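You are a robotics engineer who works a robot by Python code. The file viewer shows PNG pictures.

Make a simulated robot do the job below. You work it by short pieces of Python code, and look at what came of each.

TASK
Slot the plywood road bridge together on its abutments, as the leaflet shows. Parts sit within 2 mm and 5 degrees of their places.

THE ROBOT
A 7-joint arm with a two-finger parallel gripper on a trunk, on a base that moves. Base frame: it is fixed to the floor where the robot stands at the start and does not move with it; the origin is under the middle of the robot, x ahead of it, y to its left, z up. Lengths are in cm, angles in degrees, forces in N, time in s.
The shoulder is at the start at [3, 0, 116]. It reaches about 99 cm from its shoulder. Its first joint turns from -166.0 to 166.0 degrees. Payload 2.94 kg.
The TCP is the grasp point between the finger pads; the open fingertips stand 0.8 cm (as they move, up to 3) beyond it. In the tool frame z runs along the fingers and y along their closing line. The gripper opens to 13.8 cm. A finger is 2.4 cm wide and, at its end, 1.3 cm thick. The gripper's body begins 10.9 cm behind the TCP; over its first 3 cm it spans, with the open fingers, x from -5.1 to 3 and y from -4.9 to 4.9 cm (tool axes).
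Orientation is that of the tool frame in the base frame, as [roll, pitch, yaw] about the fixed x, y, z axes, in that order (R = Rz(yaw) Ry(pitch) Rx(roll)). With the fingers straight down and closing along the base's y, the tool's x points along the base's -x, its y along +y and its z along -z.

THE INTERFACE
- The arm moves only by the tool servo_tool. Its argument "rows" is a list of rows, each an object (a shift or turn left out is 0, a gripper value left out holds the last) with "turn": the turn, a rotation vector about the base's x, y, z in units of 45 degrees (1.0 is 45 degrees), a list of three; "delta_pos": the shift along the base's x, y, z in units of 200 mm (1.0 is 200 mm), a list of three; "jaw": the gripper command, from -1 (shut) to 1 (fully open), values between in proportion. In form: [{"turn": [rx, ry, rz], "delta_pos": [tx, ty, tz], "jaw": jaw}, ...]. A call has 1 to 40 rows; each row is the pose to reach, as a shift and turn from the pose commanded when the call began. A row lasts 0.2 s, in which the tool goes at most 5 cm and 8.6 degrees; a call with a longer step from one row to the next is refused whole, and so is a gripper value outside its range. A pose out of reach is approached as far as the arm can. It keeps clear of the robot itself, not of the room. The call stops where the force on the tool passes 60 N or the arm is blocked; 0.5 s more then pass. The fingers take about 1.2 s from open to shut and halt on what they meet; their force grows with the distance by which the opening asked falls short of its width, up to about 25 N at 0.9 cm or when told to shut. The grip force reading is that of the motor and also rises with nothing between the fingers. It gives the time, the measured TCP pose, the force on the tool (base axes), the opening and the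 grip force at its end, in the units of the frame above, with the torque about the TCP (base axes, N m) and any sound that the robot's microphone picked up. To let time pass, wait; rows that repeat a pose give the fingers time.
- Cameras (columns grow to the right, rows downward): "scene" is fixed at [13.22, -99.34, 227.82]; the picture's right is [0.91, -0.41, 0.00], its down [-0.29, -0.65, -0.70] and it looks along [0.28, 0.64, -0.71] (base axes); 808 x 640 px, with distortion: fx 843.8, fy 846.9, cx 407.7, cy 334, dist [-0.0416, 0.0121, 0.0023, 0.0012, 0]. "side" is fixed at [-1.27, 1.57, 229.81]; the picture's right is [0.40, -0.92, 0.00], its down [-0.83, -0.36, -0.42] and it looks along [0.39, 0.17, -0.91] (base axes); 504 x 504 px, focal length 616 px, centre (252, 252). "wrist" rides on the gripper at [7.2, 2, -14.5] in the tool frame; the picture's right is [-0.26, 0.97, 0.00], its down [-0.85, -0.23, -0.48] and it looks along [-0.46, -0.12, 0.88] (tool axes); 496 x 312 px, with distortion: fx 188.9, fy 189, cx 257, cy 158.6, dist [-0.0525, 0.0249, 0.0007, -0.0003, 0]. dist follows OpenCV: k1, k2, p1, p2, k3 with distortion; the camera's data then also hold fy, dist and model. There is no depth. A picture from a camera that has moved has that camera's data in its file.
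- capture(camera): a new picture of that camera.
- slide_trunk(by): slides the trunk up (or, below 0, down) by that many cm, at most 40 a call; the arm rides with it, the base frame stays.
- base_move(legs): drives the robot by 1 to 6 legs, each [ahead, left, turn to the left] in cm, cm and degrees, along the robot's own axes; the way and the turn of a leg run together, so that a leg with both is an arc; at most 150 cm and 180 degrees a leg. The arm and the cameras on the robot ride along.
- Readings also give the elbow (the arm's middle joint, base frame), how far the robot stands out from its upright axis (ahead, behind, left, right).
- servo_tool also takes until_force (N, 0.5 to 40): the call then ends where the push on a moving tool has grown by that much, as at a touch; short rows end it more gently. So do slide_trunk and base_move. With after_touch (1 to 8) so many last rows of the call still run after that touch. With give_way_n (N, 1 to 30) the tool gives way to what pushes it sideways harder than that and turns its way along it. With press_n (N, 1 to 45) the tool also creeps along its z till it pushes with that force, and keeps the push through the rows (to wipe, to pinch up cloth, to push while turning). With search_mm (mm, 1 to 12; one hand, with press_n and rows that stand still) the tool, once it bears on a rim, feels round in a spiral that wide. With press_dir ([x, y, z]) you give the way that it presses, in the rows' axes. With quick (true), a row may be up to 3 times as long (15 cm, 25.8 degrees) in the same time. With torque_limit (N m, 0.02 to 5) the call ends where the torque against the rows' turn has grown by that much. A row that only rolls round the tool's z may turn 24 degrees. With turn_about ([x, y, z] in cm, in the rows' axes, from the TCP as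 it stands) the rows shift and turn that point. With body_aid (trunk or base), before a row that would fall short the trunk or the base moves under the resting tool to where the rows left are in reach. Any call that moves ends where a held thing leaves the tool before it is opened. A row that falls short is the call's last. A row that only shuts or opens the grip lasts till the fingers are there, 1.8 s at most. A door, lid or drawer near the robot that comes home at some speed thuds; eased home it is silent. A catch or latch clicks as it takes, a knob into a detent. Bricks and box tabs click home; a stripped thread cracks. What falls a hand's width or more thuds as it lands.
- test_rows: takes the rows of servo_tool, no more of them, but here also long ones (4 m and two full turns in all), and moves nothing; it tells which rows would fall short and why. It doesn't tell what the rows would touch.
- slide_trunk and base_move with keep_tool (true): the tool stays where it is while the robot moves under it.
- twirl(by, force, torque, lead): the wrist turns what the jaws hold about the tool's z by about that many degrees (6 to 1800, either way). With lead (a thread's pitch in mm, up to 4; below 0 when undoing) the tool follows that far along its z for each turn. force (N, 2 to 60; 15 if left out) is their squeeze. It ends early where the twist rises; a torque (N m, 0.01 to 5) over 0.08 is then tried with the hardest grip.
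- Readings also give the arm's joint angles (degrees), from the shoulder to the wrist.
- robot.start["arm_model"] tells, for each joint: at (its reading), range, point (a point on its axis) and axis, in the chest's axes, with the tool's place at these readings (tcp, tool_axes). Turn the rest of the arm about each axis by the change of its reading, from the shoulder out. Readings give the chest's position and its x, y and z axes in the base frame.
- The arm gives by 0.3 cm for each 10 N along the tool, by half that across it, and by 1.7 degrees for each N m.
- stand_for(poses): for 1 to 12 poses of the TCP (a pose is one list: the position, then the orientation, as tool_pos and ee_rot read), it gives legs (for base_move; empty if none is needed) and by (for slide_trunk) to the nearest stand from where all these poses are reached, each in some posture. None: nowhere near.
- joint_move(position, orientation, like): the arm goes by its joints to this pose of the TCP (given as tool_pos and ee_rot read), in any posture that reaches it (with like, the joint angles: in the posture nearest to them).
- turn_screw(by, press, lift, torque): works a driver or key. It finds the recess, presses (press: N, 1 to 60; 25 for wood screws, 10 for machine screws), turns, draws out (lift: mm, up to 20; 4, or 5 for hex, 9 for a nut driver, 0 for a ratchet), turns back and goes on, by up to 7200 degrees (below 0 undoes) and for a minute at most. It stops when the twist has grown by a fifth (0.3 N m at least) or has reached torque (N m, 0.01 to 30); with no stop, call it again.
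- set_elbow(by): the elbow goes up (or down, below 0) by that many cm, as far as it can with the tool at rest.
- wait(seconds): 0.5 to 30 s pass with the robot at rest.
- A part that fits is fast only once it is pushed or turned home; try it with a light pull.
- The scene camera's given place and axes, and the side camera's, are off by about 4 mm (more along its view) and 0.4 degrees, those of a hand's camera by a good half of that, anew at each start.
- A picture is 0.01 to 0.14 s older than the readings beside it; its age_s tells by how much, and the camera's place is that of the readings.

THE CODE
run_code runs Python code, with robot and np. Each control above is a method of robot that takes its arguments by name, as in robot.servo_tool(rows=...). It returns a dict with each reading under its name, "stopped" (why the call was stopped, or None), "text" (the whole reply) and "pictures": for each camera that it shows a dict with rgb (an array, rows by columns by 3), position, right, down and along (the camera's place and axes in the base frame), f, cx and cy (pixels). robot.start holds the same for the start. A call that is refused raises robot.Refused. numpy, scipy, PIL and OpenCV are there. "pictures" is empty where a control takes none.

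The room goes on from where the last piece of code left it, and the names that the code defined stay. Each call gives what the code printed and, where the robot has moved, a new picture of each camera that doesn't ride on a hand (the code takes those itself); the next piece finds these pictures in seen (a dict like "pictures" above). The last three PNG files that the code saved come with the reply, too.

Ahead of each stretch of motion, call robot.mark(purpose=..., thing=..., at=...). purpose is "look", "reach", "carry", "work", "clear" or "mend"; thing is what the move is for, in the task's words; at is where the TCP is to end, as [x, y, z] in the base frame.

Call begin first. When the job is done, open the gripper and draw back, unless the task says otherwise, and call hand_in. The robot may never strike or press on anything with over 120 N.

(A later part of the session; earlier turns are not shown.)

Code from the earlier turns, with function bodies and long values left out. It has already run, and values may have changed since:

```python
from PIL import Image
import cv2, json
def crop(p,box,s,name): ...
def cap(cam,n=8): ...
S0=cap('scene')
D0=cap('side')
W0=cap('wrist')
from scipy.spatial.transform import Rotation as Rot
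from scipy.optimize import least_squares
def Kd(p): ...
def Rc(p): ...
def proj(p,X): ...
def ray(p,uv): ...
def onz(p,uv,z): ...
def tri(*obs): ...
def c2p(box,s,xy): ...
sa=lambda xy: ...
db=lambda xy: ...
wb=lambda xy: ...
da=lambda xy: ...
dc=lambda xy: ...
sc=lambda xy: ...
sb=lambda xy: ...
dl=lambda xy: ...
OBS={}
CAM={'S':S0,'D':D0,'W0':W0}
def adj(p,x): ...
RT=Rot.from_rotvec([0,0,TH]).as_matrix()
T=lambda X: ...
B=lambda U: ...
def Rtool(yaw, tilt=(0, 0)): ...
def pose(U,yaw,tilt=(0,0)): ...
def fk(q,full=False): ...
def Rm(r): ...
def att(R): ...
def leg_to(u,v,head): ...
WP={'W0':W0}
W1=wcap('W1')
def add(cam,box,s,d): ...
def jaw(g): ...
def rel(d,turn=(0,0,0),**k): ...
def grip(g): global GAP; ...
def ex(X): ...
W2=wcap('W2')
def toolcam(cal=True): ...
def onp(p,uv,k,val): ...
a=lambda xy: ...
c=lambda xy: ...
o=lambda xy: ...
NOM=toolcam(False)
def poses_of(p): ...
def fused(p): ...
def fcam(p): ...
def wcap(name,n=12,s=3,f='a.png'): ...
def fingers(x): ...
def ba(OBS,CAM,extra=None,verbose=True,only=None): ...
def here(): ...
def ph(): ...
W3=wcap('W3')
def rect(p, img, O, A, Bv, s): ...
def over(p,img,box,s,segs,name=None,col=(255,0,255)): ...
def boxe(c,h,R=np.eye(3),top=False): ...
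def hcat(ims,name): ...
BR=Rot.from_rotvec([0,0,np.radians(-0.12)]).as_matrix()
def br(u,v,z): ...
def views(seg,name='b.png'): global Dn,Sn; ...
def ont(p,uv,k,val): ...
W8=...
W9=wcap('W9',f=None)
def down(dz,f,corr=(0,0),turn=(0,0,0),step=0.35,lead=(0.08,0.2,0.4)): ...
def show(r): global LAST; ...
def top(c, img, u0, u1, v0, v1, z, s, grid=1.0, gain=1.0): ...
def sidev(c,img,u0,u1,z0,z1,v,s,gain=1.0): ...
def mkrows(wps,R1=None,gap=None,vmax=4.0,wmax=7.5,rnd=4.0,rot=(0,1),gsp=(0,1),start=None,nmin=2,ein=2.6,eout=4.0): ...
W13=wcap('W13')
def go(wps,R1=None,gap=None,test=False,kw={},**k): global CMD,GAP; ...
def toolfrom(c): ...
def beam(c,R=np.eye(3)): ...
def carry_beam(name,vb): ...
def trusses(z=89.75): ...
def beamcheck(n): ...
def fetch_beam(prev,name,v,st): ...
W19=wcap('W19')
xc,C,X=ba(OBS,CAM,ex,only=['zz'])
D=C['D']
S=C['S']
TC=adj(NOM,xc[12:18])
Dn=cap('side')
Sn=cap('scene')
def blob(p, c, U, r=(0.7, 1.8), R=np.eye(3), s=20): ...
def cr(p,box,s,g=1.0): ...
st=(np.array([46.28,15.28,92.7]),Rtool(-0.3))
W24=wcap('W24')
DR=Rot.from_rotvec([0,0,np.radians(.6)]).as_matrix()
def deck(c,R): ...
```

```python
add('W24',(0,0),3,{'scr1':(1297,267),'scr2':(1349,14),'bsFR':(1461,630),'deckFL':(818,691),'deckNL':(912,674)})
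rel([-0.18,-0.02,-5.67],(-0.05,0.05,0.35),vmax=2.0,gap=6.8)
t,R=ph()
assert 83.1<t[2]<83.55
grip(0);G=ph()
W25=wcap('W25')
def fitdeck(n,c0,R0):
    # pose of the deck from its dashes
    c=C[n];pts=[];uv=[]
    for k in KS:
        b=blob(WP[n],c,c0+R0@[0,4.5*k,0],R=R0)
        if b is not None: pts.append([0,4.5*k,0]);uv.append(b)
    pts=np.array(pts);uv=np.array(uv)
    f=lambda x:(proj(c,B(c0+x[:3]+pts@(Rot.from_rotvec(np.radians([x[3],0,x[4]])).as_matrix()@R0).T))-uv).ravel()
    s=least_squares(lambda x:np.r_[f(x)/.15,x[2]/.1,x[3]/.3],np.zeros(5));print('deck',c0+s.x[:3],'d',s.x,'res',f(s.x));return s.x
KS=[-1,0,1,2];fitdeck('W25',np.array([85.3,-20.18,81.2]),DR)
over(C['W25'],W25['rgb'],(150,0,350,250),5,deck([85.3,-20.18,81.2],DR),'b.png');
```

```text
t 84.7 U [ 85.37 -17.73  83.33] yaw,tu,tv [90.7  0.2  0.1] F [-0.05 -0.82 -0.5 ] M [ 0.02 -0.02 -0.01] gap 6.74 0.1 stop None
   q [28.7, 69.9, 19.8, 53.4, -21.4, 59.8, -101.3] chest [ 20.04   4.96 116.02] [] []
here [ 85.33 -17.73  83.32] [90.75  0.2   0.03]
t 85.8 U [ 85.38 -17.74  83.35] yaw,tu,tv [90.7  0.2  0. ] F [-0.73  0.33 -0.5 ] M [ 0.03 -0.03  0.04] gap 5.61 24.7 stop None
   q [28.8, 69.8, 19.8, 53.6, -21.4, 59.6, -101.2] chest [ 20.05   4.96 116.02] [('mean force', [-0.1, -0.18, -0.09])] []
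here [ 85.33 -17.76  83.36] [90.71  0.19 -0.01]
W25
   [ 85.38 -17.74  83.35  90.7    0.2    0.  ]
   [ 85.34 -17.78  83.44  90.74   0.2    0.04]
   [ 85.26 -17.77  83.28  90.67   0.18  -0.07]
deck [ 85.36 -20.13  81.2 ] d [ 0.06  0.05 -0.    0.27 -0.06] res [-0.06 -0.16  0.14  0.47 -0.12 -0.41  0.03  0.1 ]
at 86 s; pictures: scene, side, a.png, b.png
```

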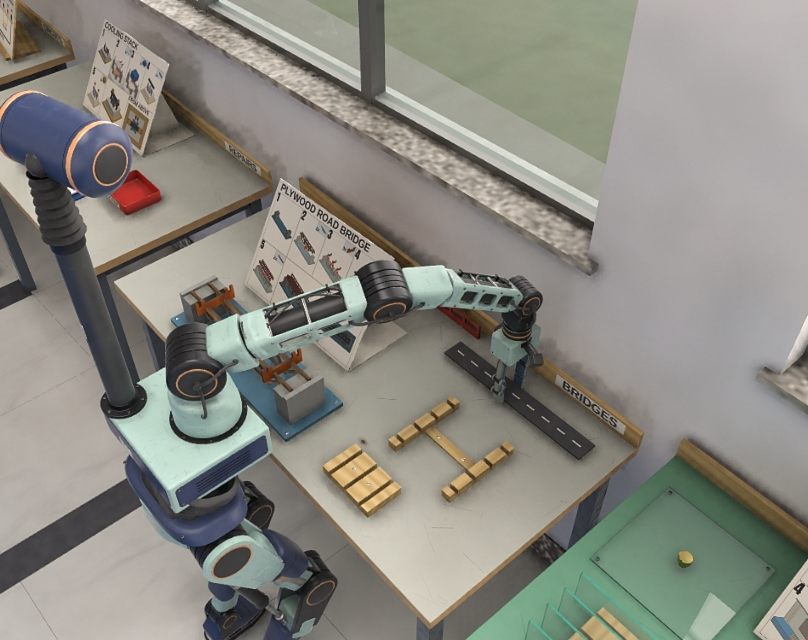

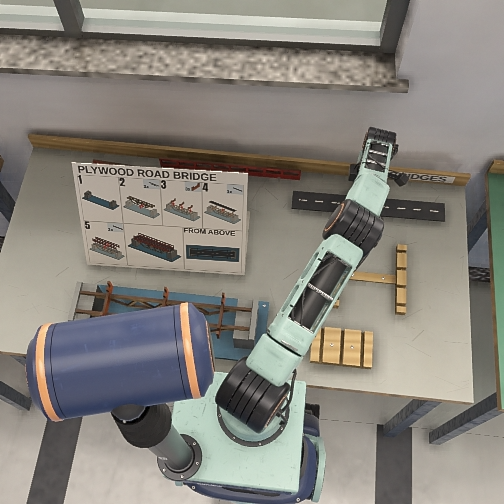

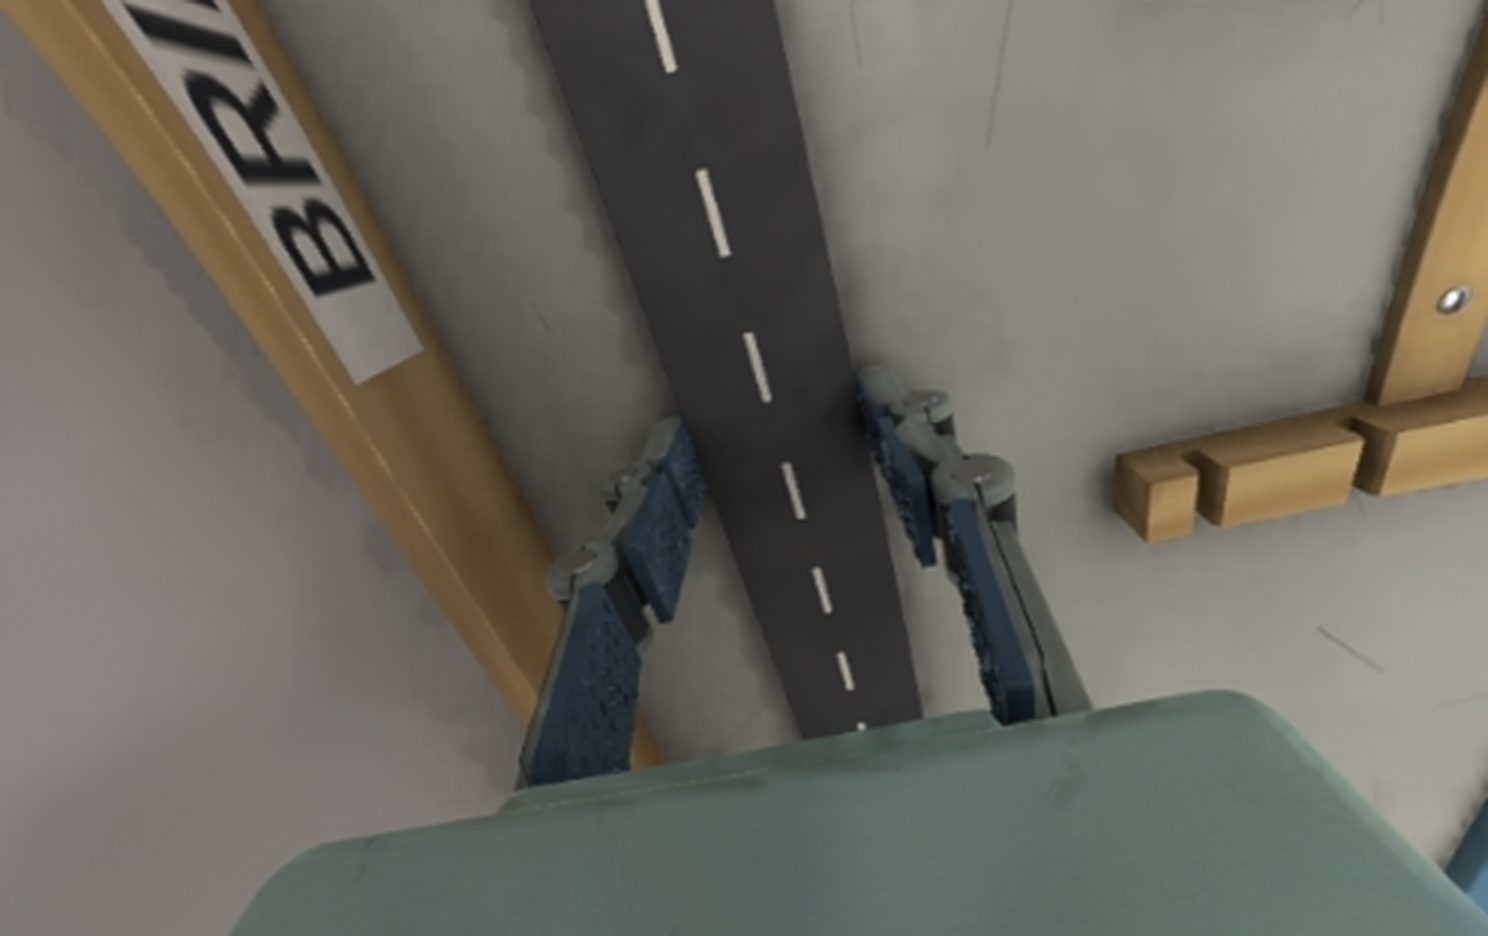

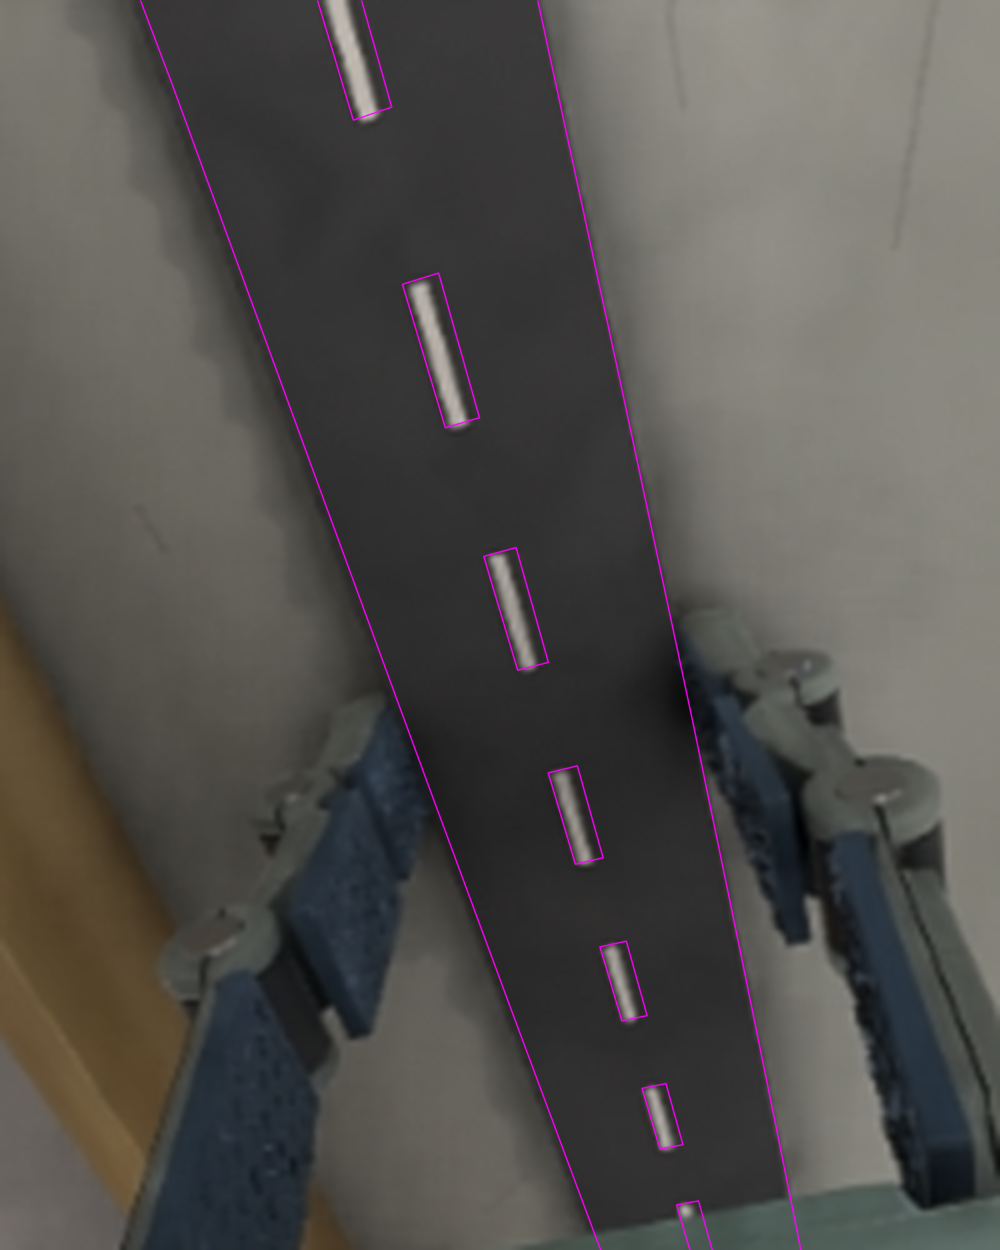

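```python
t,R=toolfrom(C['W25']);Rg=RT.T@R
DK_p=Rg.T@(np.array([85.36,-20.13,81.2])-t);DK_R=Rg.T@Rot.from_rotvec([0,0,np.radians(.56)]).as_matrix()
BC=np.array([46.39,29.21,0])
Rw=BR@DK_R.T;tg=br(0,0,93.6)-Rw@DK_p;print(tg,att(RT@Rw))
robot.mark(purpose='carry',thing='deck',at=B(tg-[0,0,2.8]).tolist())
st=here()
go([np.r_[st[0][:2],92],[57,-8,99.5],[52.5,15,99.5],np.r_[tg[:2],99.5],tg],RT@Rw,start=st,rnd=8,vmax=3.6)
W26=wcap('W26')
def structure(): return trusses()+sum([beam(br(0,v,90.42),BR) for v in (-14,0,14)],[])
def deckcheck(n):
    global Sn,Dn
    t,R=toolfrom(C[n]);Rg=RT.T@R;c0=t+Rg@DK_p;R0=Rg@DK_R;print('deck by hand',c0,Rot.from_matrix(R0).as_rotvec(degrees=True))
    fitdeck(n,c0,R0)
    over(C[n],WP[n]['rgb'],(150,0,350,250),5,deck(c0,R0)+sum([beam(br(0,v,90.42),BR) for v in (0,14)],[]),'b.png')
    Sn=cap('scene');Dn=cap('side')
    hcat([over(S,Sn['rgb'],(235,320,335,420),8,deck(c0,R0)),np.vstack([over(D,Dn['rgb'],(60,270,150,320),8,deck(c0,R0)),over(D,Dn['rgb'],(185,290,275,340),8,deck(c0,R0))])],'c.png')
deckcheck('W26')
```

```text
[46.42 31.58 95.8 ] [90.04  0.2   0.02]
t 91.3 U [46.39 31.45 95.71] yaw,tu,tv [90.   0.2  0.2] F [-0.18 -0.26 -0.4 ] M [ 0.03 -0.03 -0.02] gap 5.61 24.6 stop None
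   q [-8.5, 20.4, 44.8, 130.5, -23.7, 37.0, -19.4] chest [ 20.05   4.96 116.01] [] []
W26
   [46.39 31.45 95.71 90.    0.2   0.2 ]
   [46.38 31.5  95.74 90.11  0.34  0.22]
   [46.36 31.53 95.71 90.1   0.23  0.09]
deck by hand [46.35 29.11 93.52] [ 0.07  0.19 -0.11]
deck [46.36 29.1  93.56] d [ 0.   -0.01  0.04  0.2  -0.01] res [-0.04 -0.13  0.13  0.45 -0.13 -0.47  0.04  0.14]
at 91 s; pictures: scene, side, a.png, b.png, c.png
```

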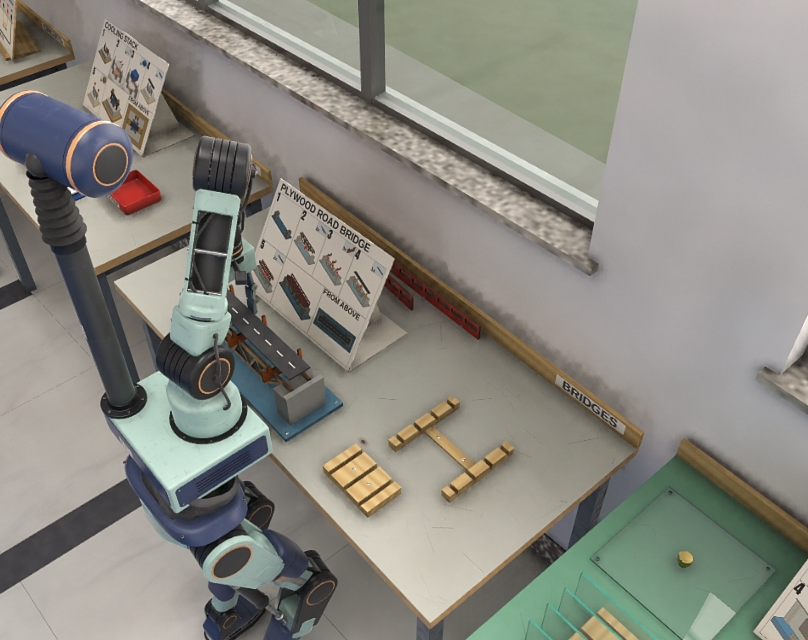

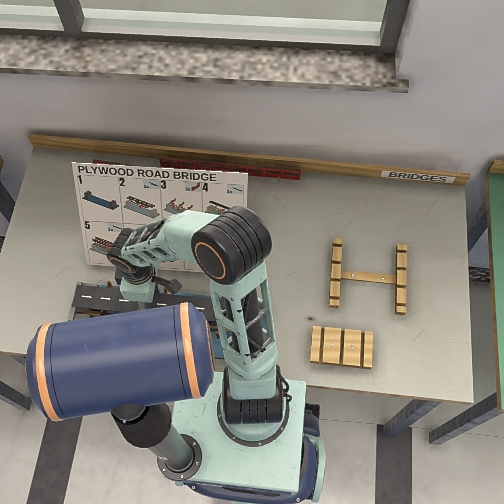

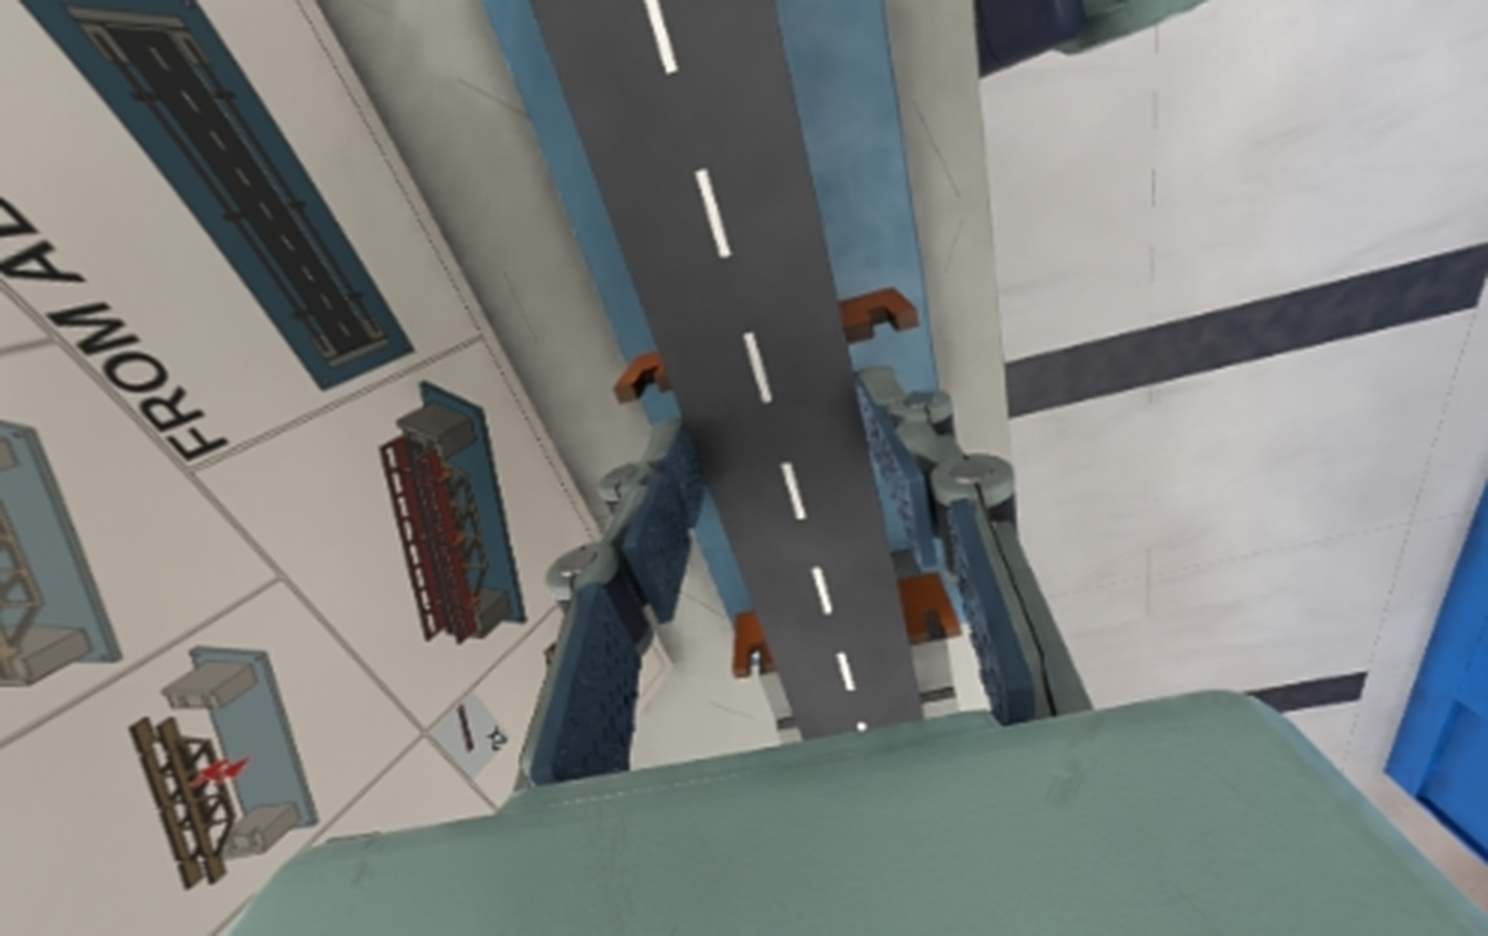

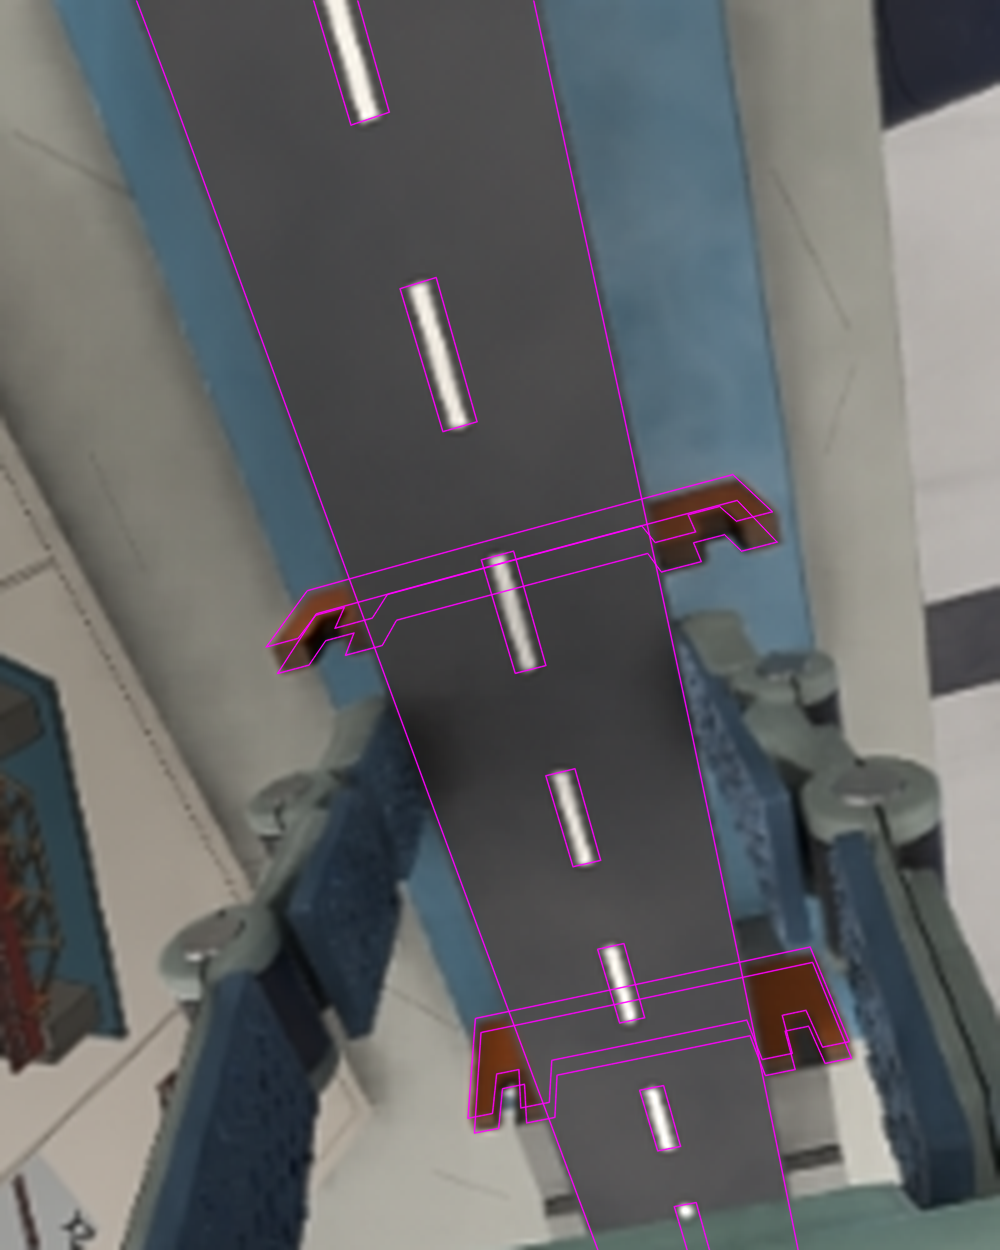

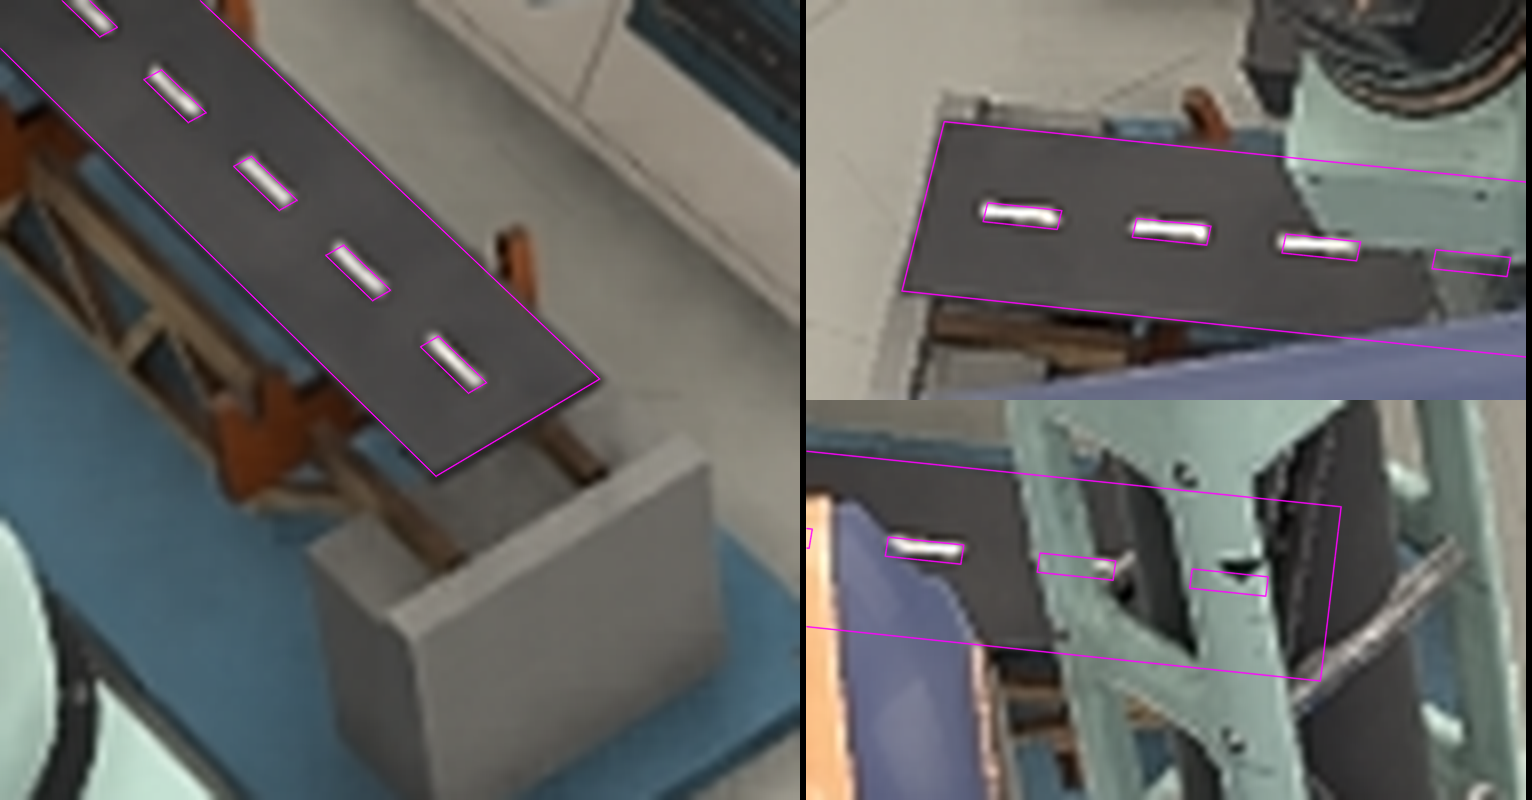

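```python
down(3.3,7,(0.01,0.05),(0,0,0),lead=(0.3,),step=0.3)
t,R=ph();W27=wcap('W27');deckcheck('W27')
```

```text
t 94.0 U [46.51 31.63 93.25] yaw,tu,tv [90.1  0.3 -0.1] F [0.25 0.13 0.7 ] M [-0.06 -0.05 -0.03] gap 5.61 24.4 stop stopped in row 11: the force on the tool changed by as much as was asked; the commanded pose now lies on the row's line, as far along as the tool got
   q [-12.3, 23.8, 40.9, 131.1, -28.3, 33.6, -15.3] chest [ 20.05   4.96 116.01] [] []
here [46.47 31.59 93.29] [90.11  0.22 -0.03]
W27
   [46.51 31.63 93.25 90.1   0.3  -0.1 ]
   [46.5  31.54 93.33 90.14  0.17  0.02]
   [46.4  31.59 93.28 90.08  0.19 -0.01]
deck by hand [46.48 29.22 91.09] [ 0.04 -0.06 -0.04]
deck [46.49 29.21 91.1 ] d [ 0.   -0.    0.01  0.19 -0.01] res [-0.04 -0.15  0.14  0.49 -0.15 -0.49  0.05  0.15]
at 94 s; pictures: scene, side, a.png, b.png, c.png
```

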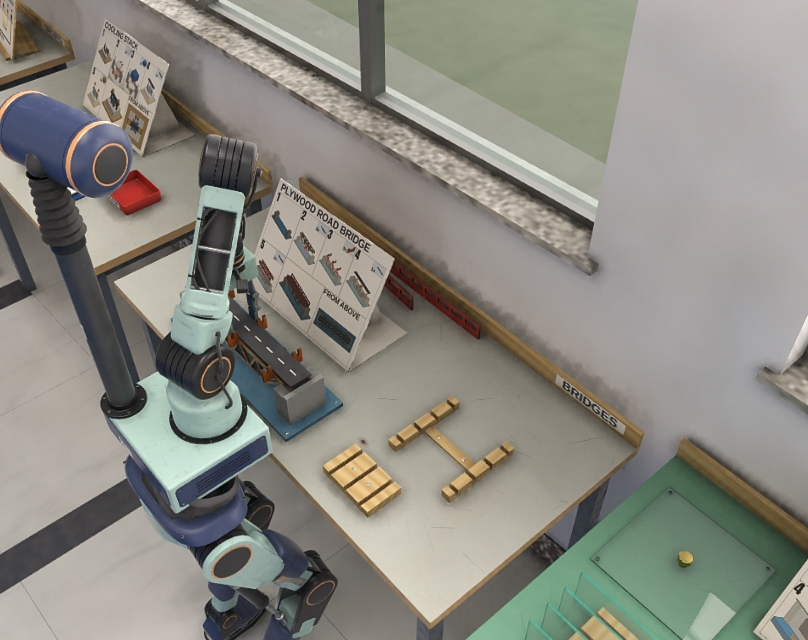

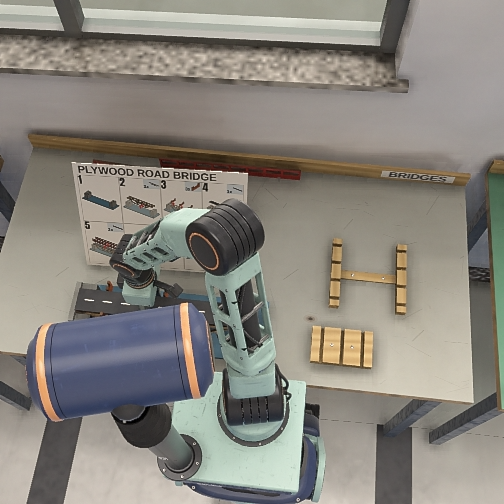

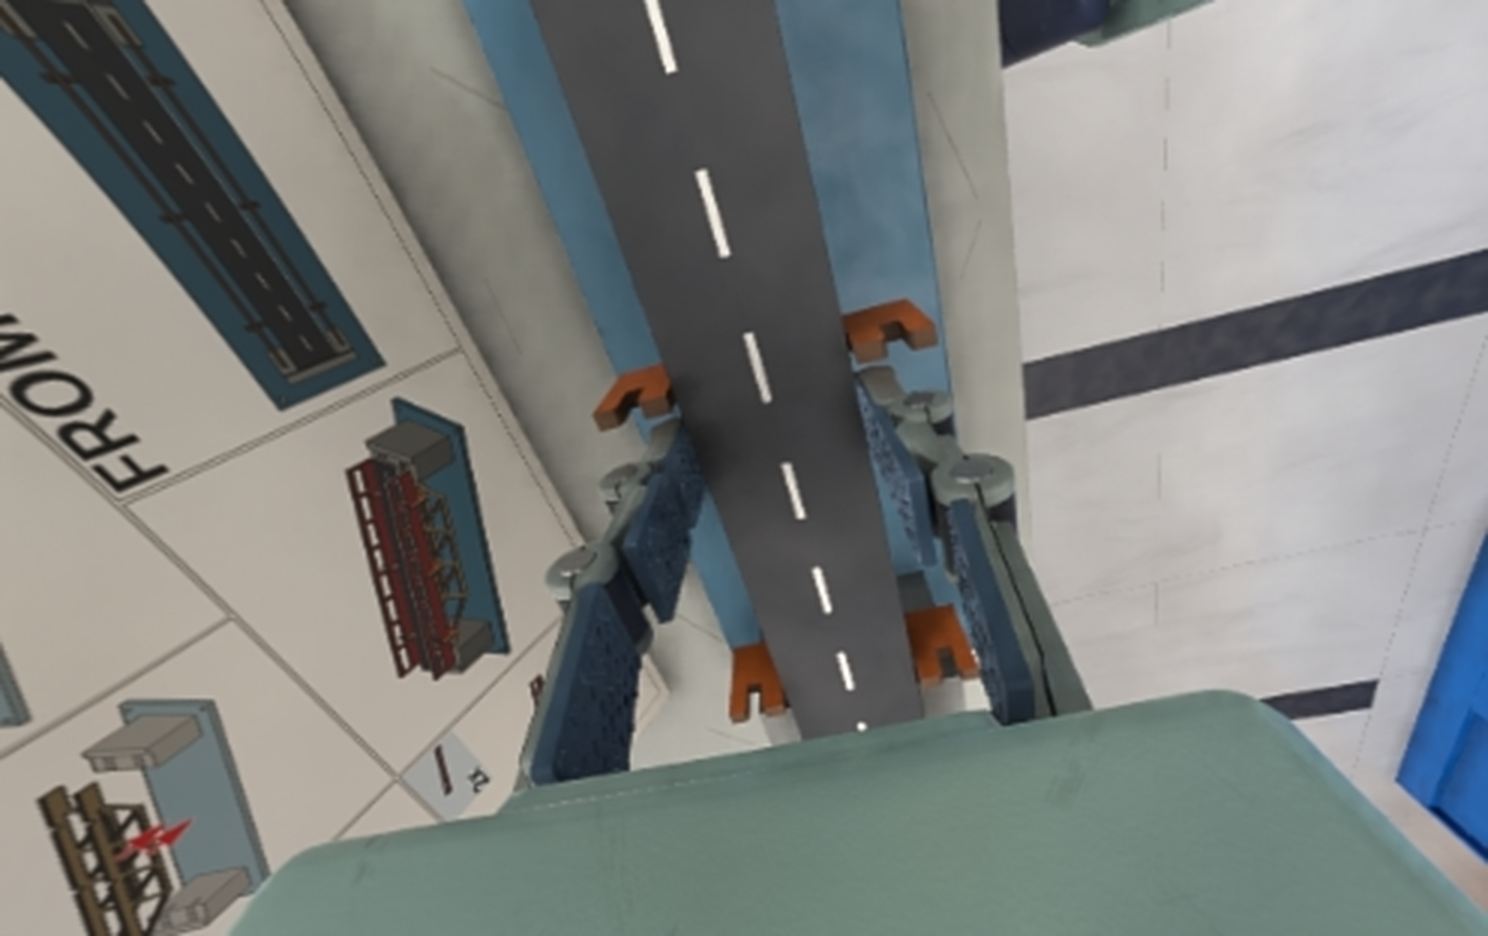

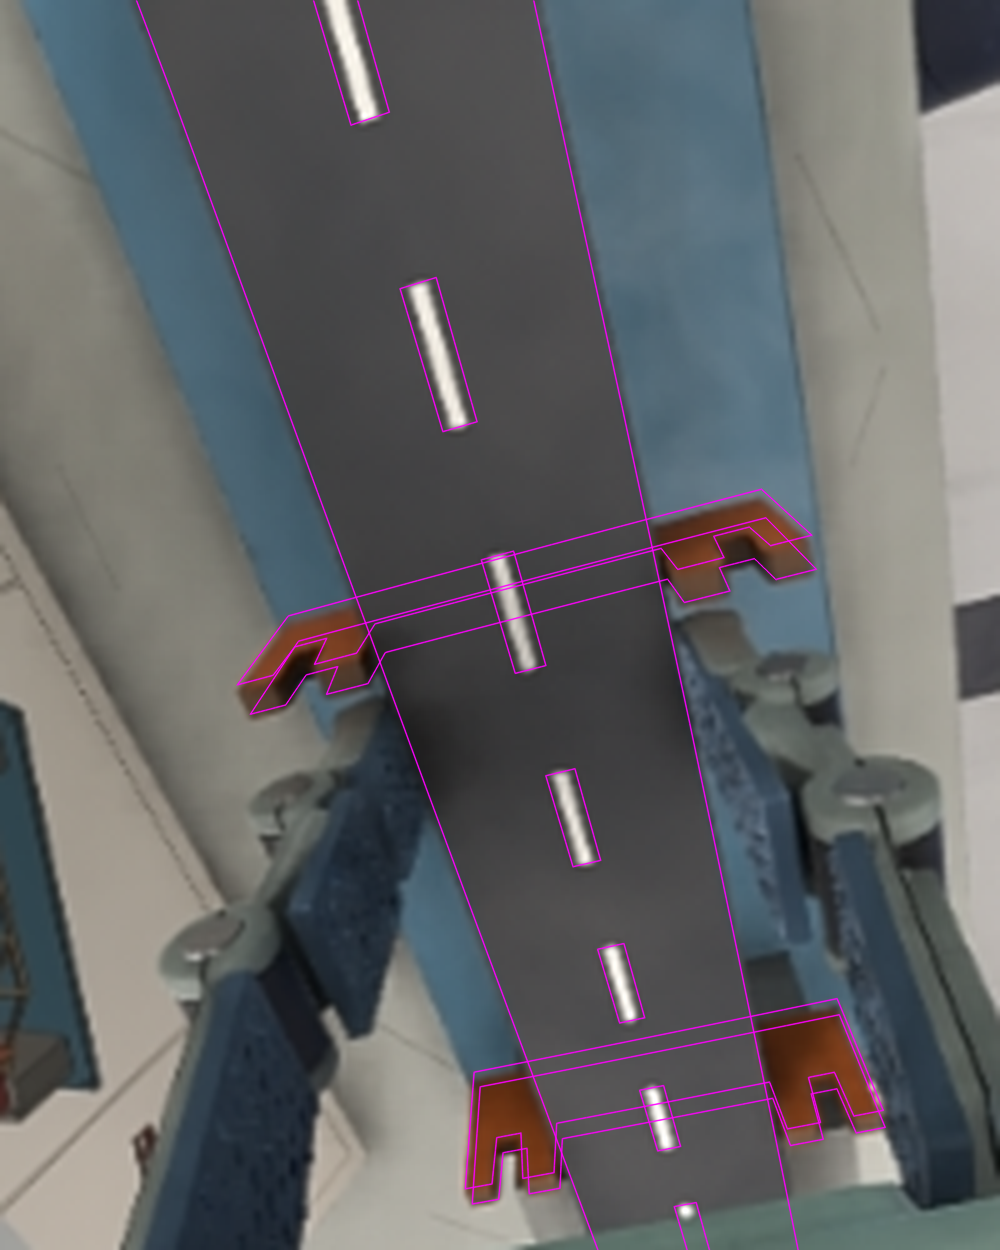

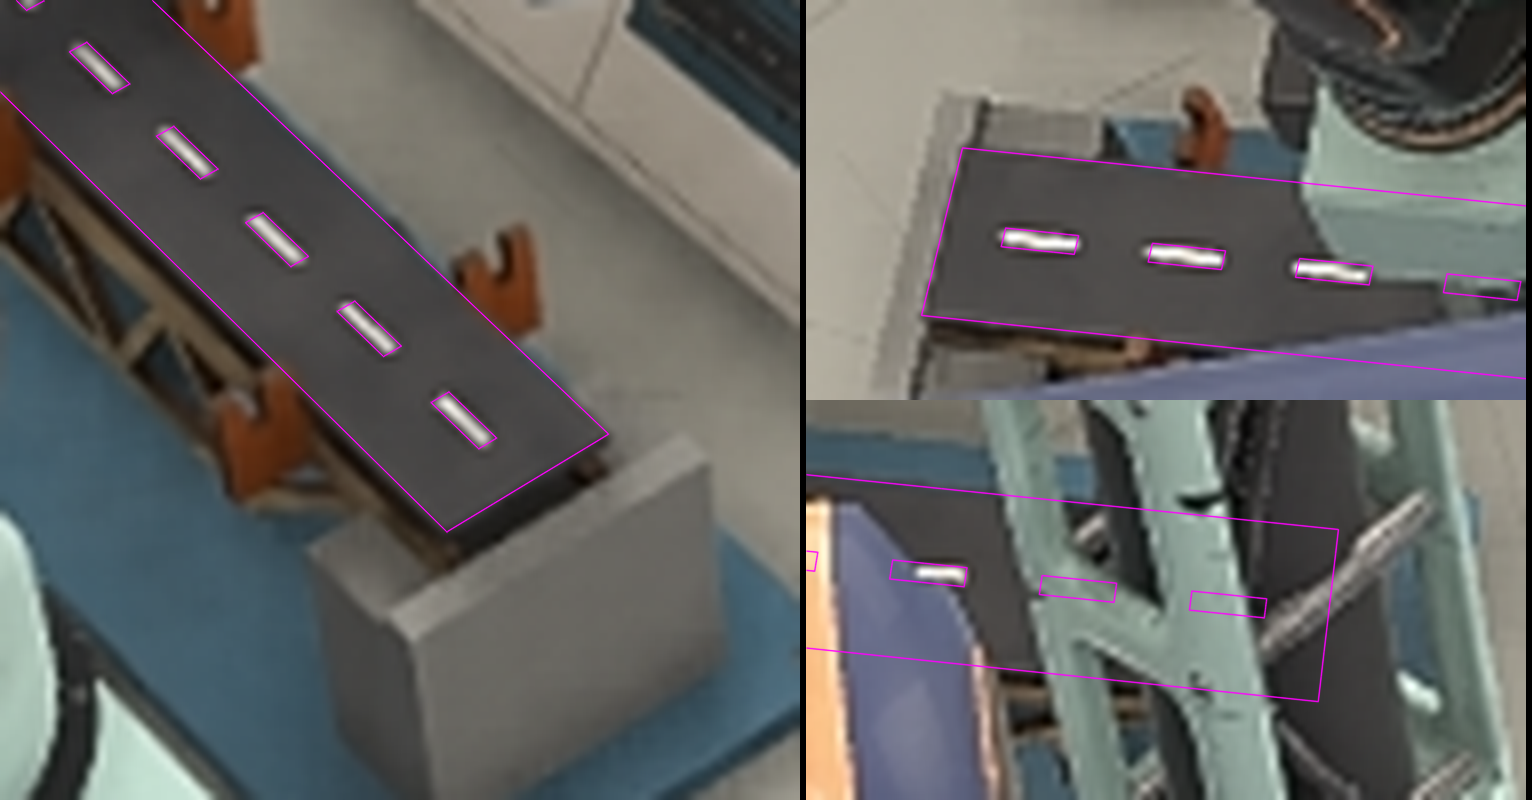

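```python
ims=[]
for n,v0 in [('W2',-25),('W3',-25),('W9',-25),('W13',-15),('W1',-20)]:
    c0=np.array([85.32,-20.18,81.2]);O=c0+DR@[-2.72,v0+20.18+7,0]
    im=rect(C[n],WP[n]['rgb'],c0+DR@[4.5,v0+20.18+7,0],DR@[0,-14,0],DR@[-10,0,0],50).astype(float).mean(2)
    pr=im.mean(1);u=4.5-(np.arange(len(pr))+.5)/50;g=np.gradient(pr)
    far=u[np.argmin(np.where(u>2,g,0))];near=u[np.argmax(np.where(u<-2,g,0))];m=abs(u)<.8;w=np.clip(pr[m]-np.median(pr[abs(u)<2])-3,0,None);mid=(u[m]*w).sum()/w.sum()
    cp=T(C[n]['position']);tn=(82.6-cp[0])/(cp[2]-80.9)
    print(n,'half width',round(far-mid,2),'near',round(mid-near,2),'tan',round(tn,2),'thick',round((2*mid-near-far)/tn,2))
hcat([np.vstack([sidev(C[n],WP[n]['rgb'],40,53,87,93,v-.3,60,1.3) for n,v in (('W19',43.21),('W20',43.21))]),np.vstack([sidev(C[n],WP[n]['rgb'],40,53,87,93,v-.3,60,1.3) for n,v in (('W22',29.25),('W23',29.25))])],'a.png')
hcat([np.vstack([sidev(C['W27'],W27['rgb'],40,53,87,93,43.21-.3,60,1.3),sidev(S,Sn['rgb'],40,53,87,93,15.25-.3,60,1.6)]),cr(Sn,(255,340,325,405),11,1.8)],'b.png')
```

```text
W2 half width 2.73 near 3.09 tan 0.66 thick 0.56
W3 half width 2.71 near 3.51 tan 0.8 thick 1.0
W9 half width 2.72 near 3.06 tan 0.57 thick 0.58
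W13 half width 2.72 near 4.22 tan 1.49 thick 1.01
W1 half width 2.69 near 3.35 tan 0.99 thick 0.66
at 94 s; pictures: a.png, b.png
```

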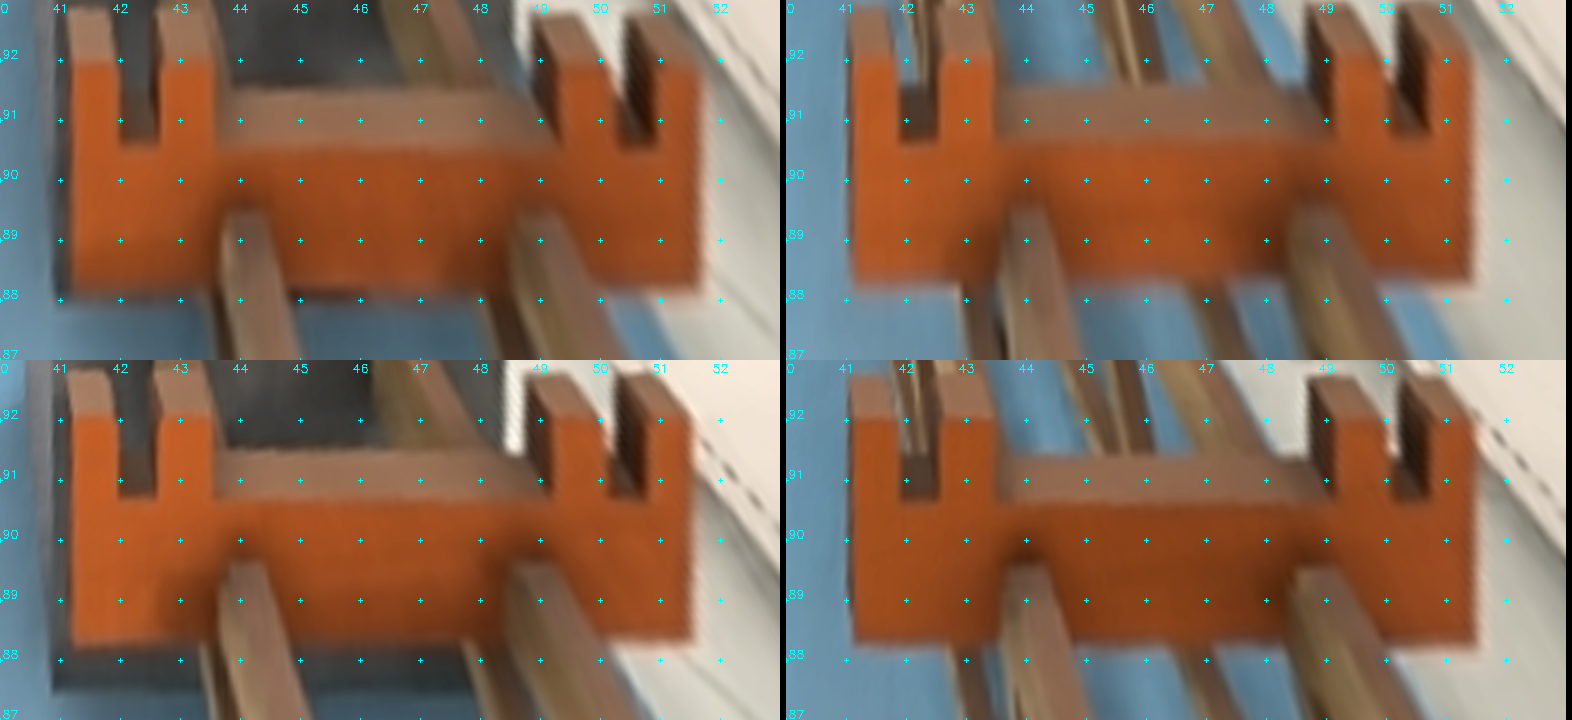

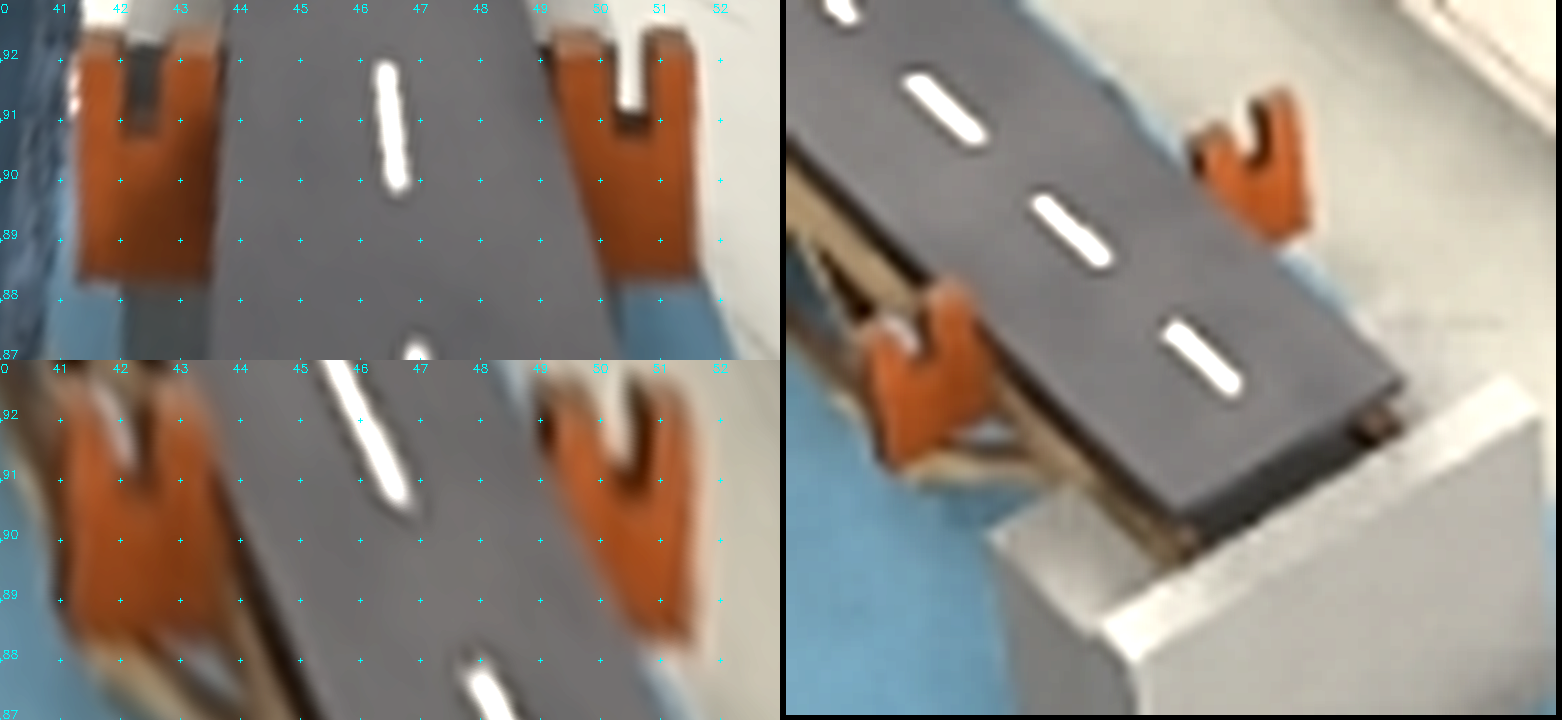

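```python
def frontv(c,img,P0,yaw,v0,v1,z0,z1,s,gain=1.5):
    R=Rot.from_rotvec([0,0,np.radians(yaw)]).as_matrix()
    im=np.clip(rect(c,img,np.r_[P0,0]+R@[-.3,v1,z1],R@[0,v0-v1,0],[0,0,z0-z1],s)*gain,0,255).astype(np.uint8).copy()
    for z in np.arange(np.ceil(z0),z1):
        y=int(round((z1-z)*s-.5));cv2.putText(im,'%g'%z,(2,y-2),0,.4,(0,255,255),1)
        for v in np.arange(np.ceil(v0),v1): cv2.drawMarker(im,(int(round((v1-v)*s-.5)),y),(0,255,255),0,3)
    for v in np.arange(np.ceil(v0),v1,2): cv2.putText(im,'%g'%v,(int((v1-v)*s)-8,12),0,.4,(0,255,255),1)
    return im
Image.fromarray(np.vstack([frontv(c_,i['rgb'],[92.5,19.3],0.6,-22,22,79,86,35) for c_,i in [(S,Sn),(D,D0),(C['W0'],W0),(C['W1'],W1)]])).save('a.png')
hcat([cr(W24,(230,215,275,260),16,1.8),cr(W2,(148,225,193,270),16,1.8)],'b.png')
hcat([cr(S0,(378,265,425,315),16,1.8),cr(D0,(85,150,135,175),16,1.5)],'c.png')
for a_,b_ in [((234,337),(293,298)),((211,350),(291,345)),((200,384),(287,378)),((196,305),(224,291))]:
    P_,e=tri((S,c2p((540,180),4,a_)),(D,c2p((360,30),6,b_)));print('sill',T(P_),e)
print('board',ont(S,sc((1170,925)),2,80),ont(C['W24'],c2p((0,0),3,(560,420)),2,80),ont(C['W24'],c2p((0,0),3,(478,413)),0,95.3))
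```

```text
sill [101.83 -23.87 113.94] [array([ 0.2, -0.3]), array([-0.1,  0.3])]
sill [ 99.74 -23.86 113.98] [array([-0.5,  0.6]), array([ 0.2, -0.7])]
sill [ 99.29 -24.04 112.23] [array([ 0.2, -0.2]), array([-0.1,  0.2])]
sill [101.83 -21.13 114.22] [array([-0.2,  0.2]), array([ 0.1, -0.3])]
board [94.44 -6.22 80.  ] [ 95.47 -18.21  80.  ] [ 95.3  -20.89  85.62]
at 94 s; pictures: a.png, b.png, c.png
```

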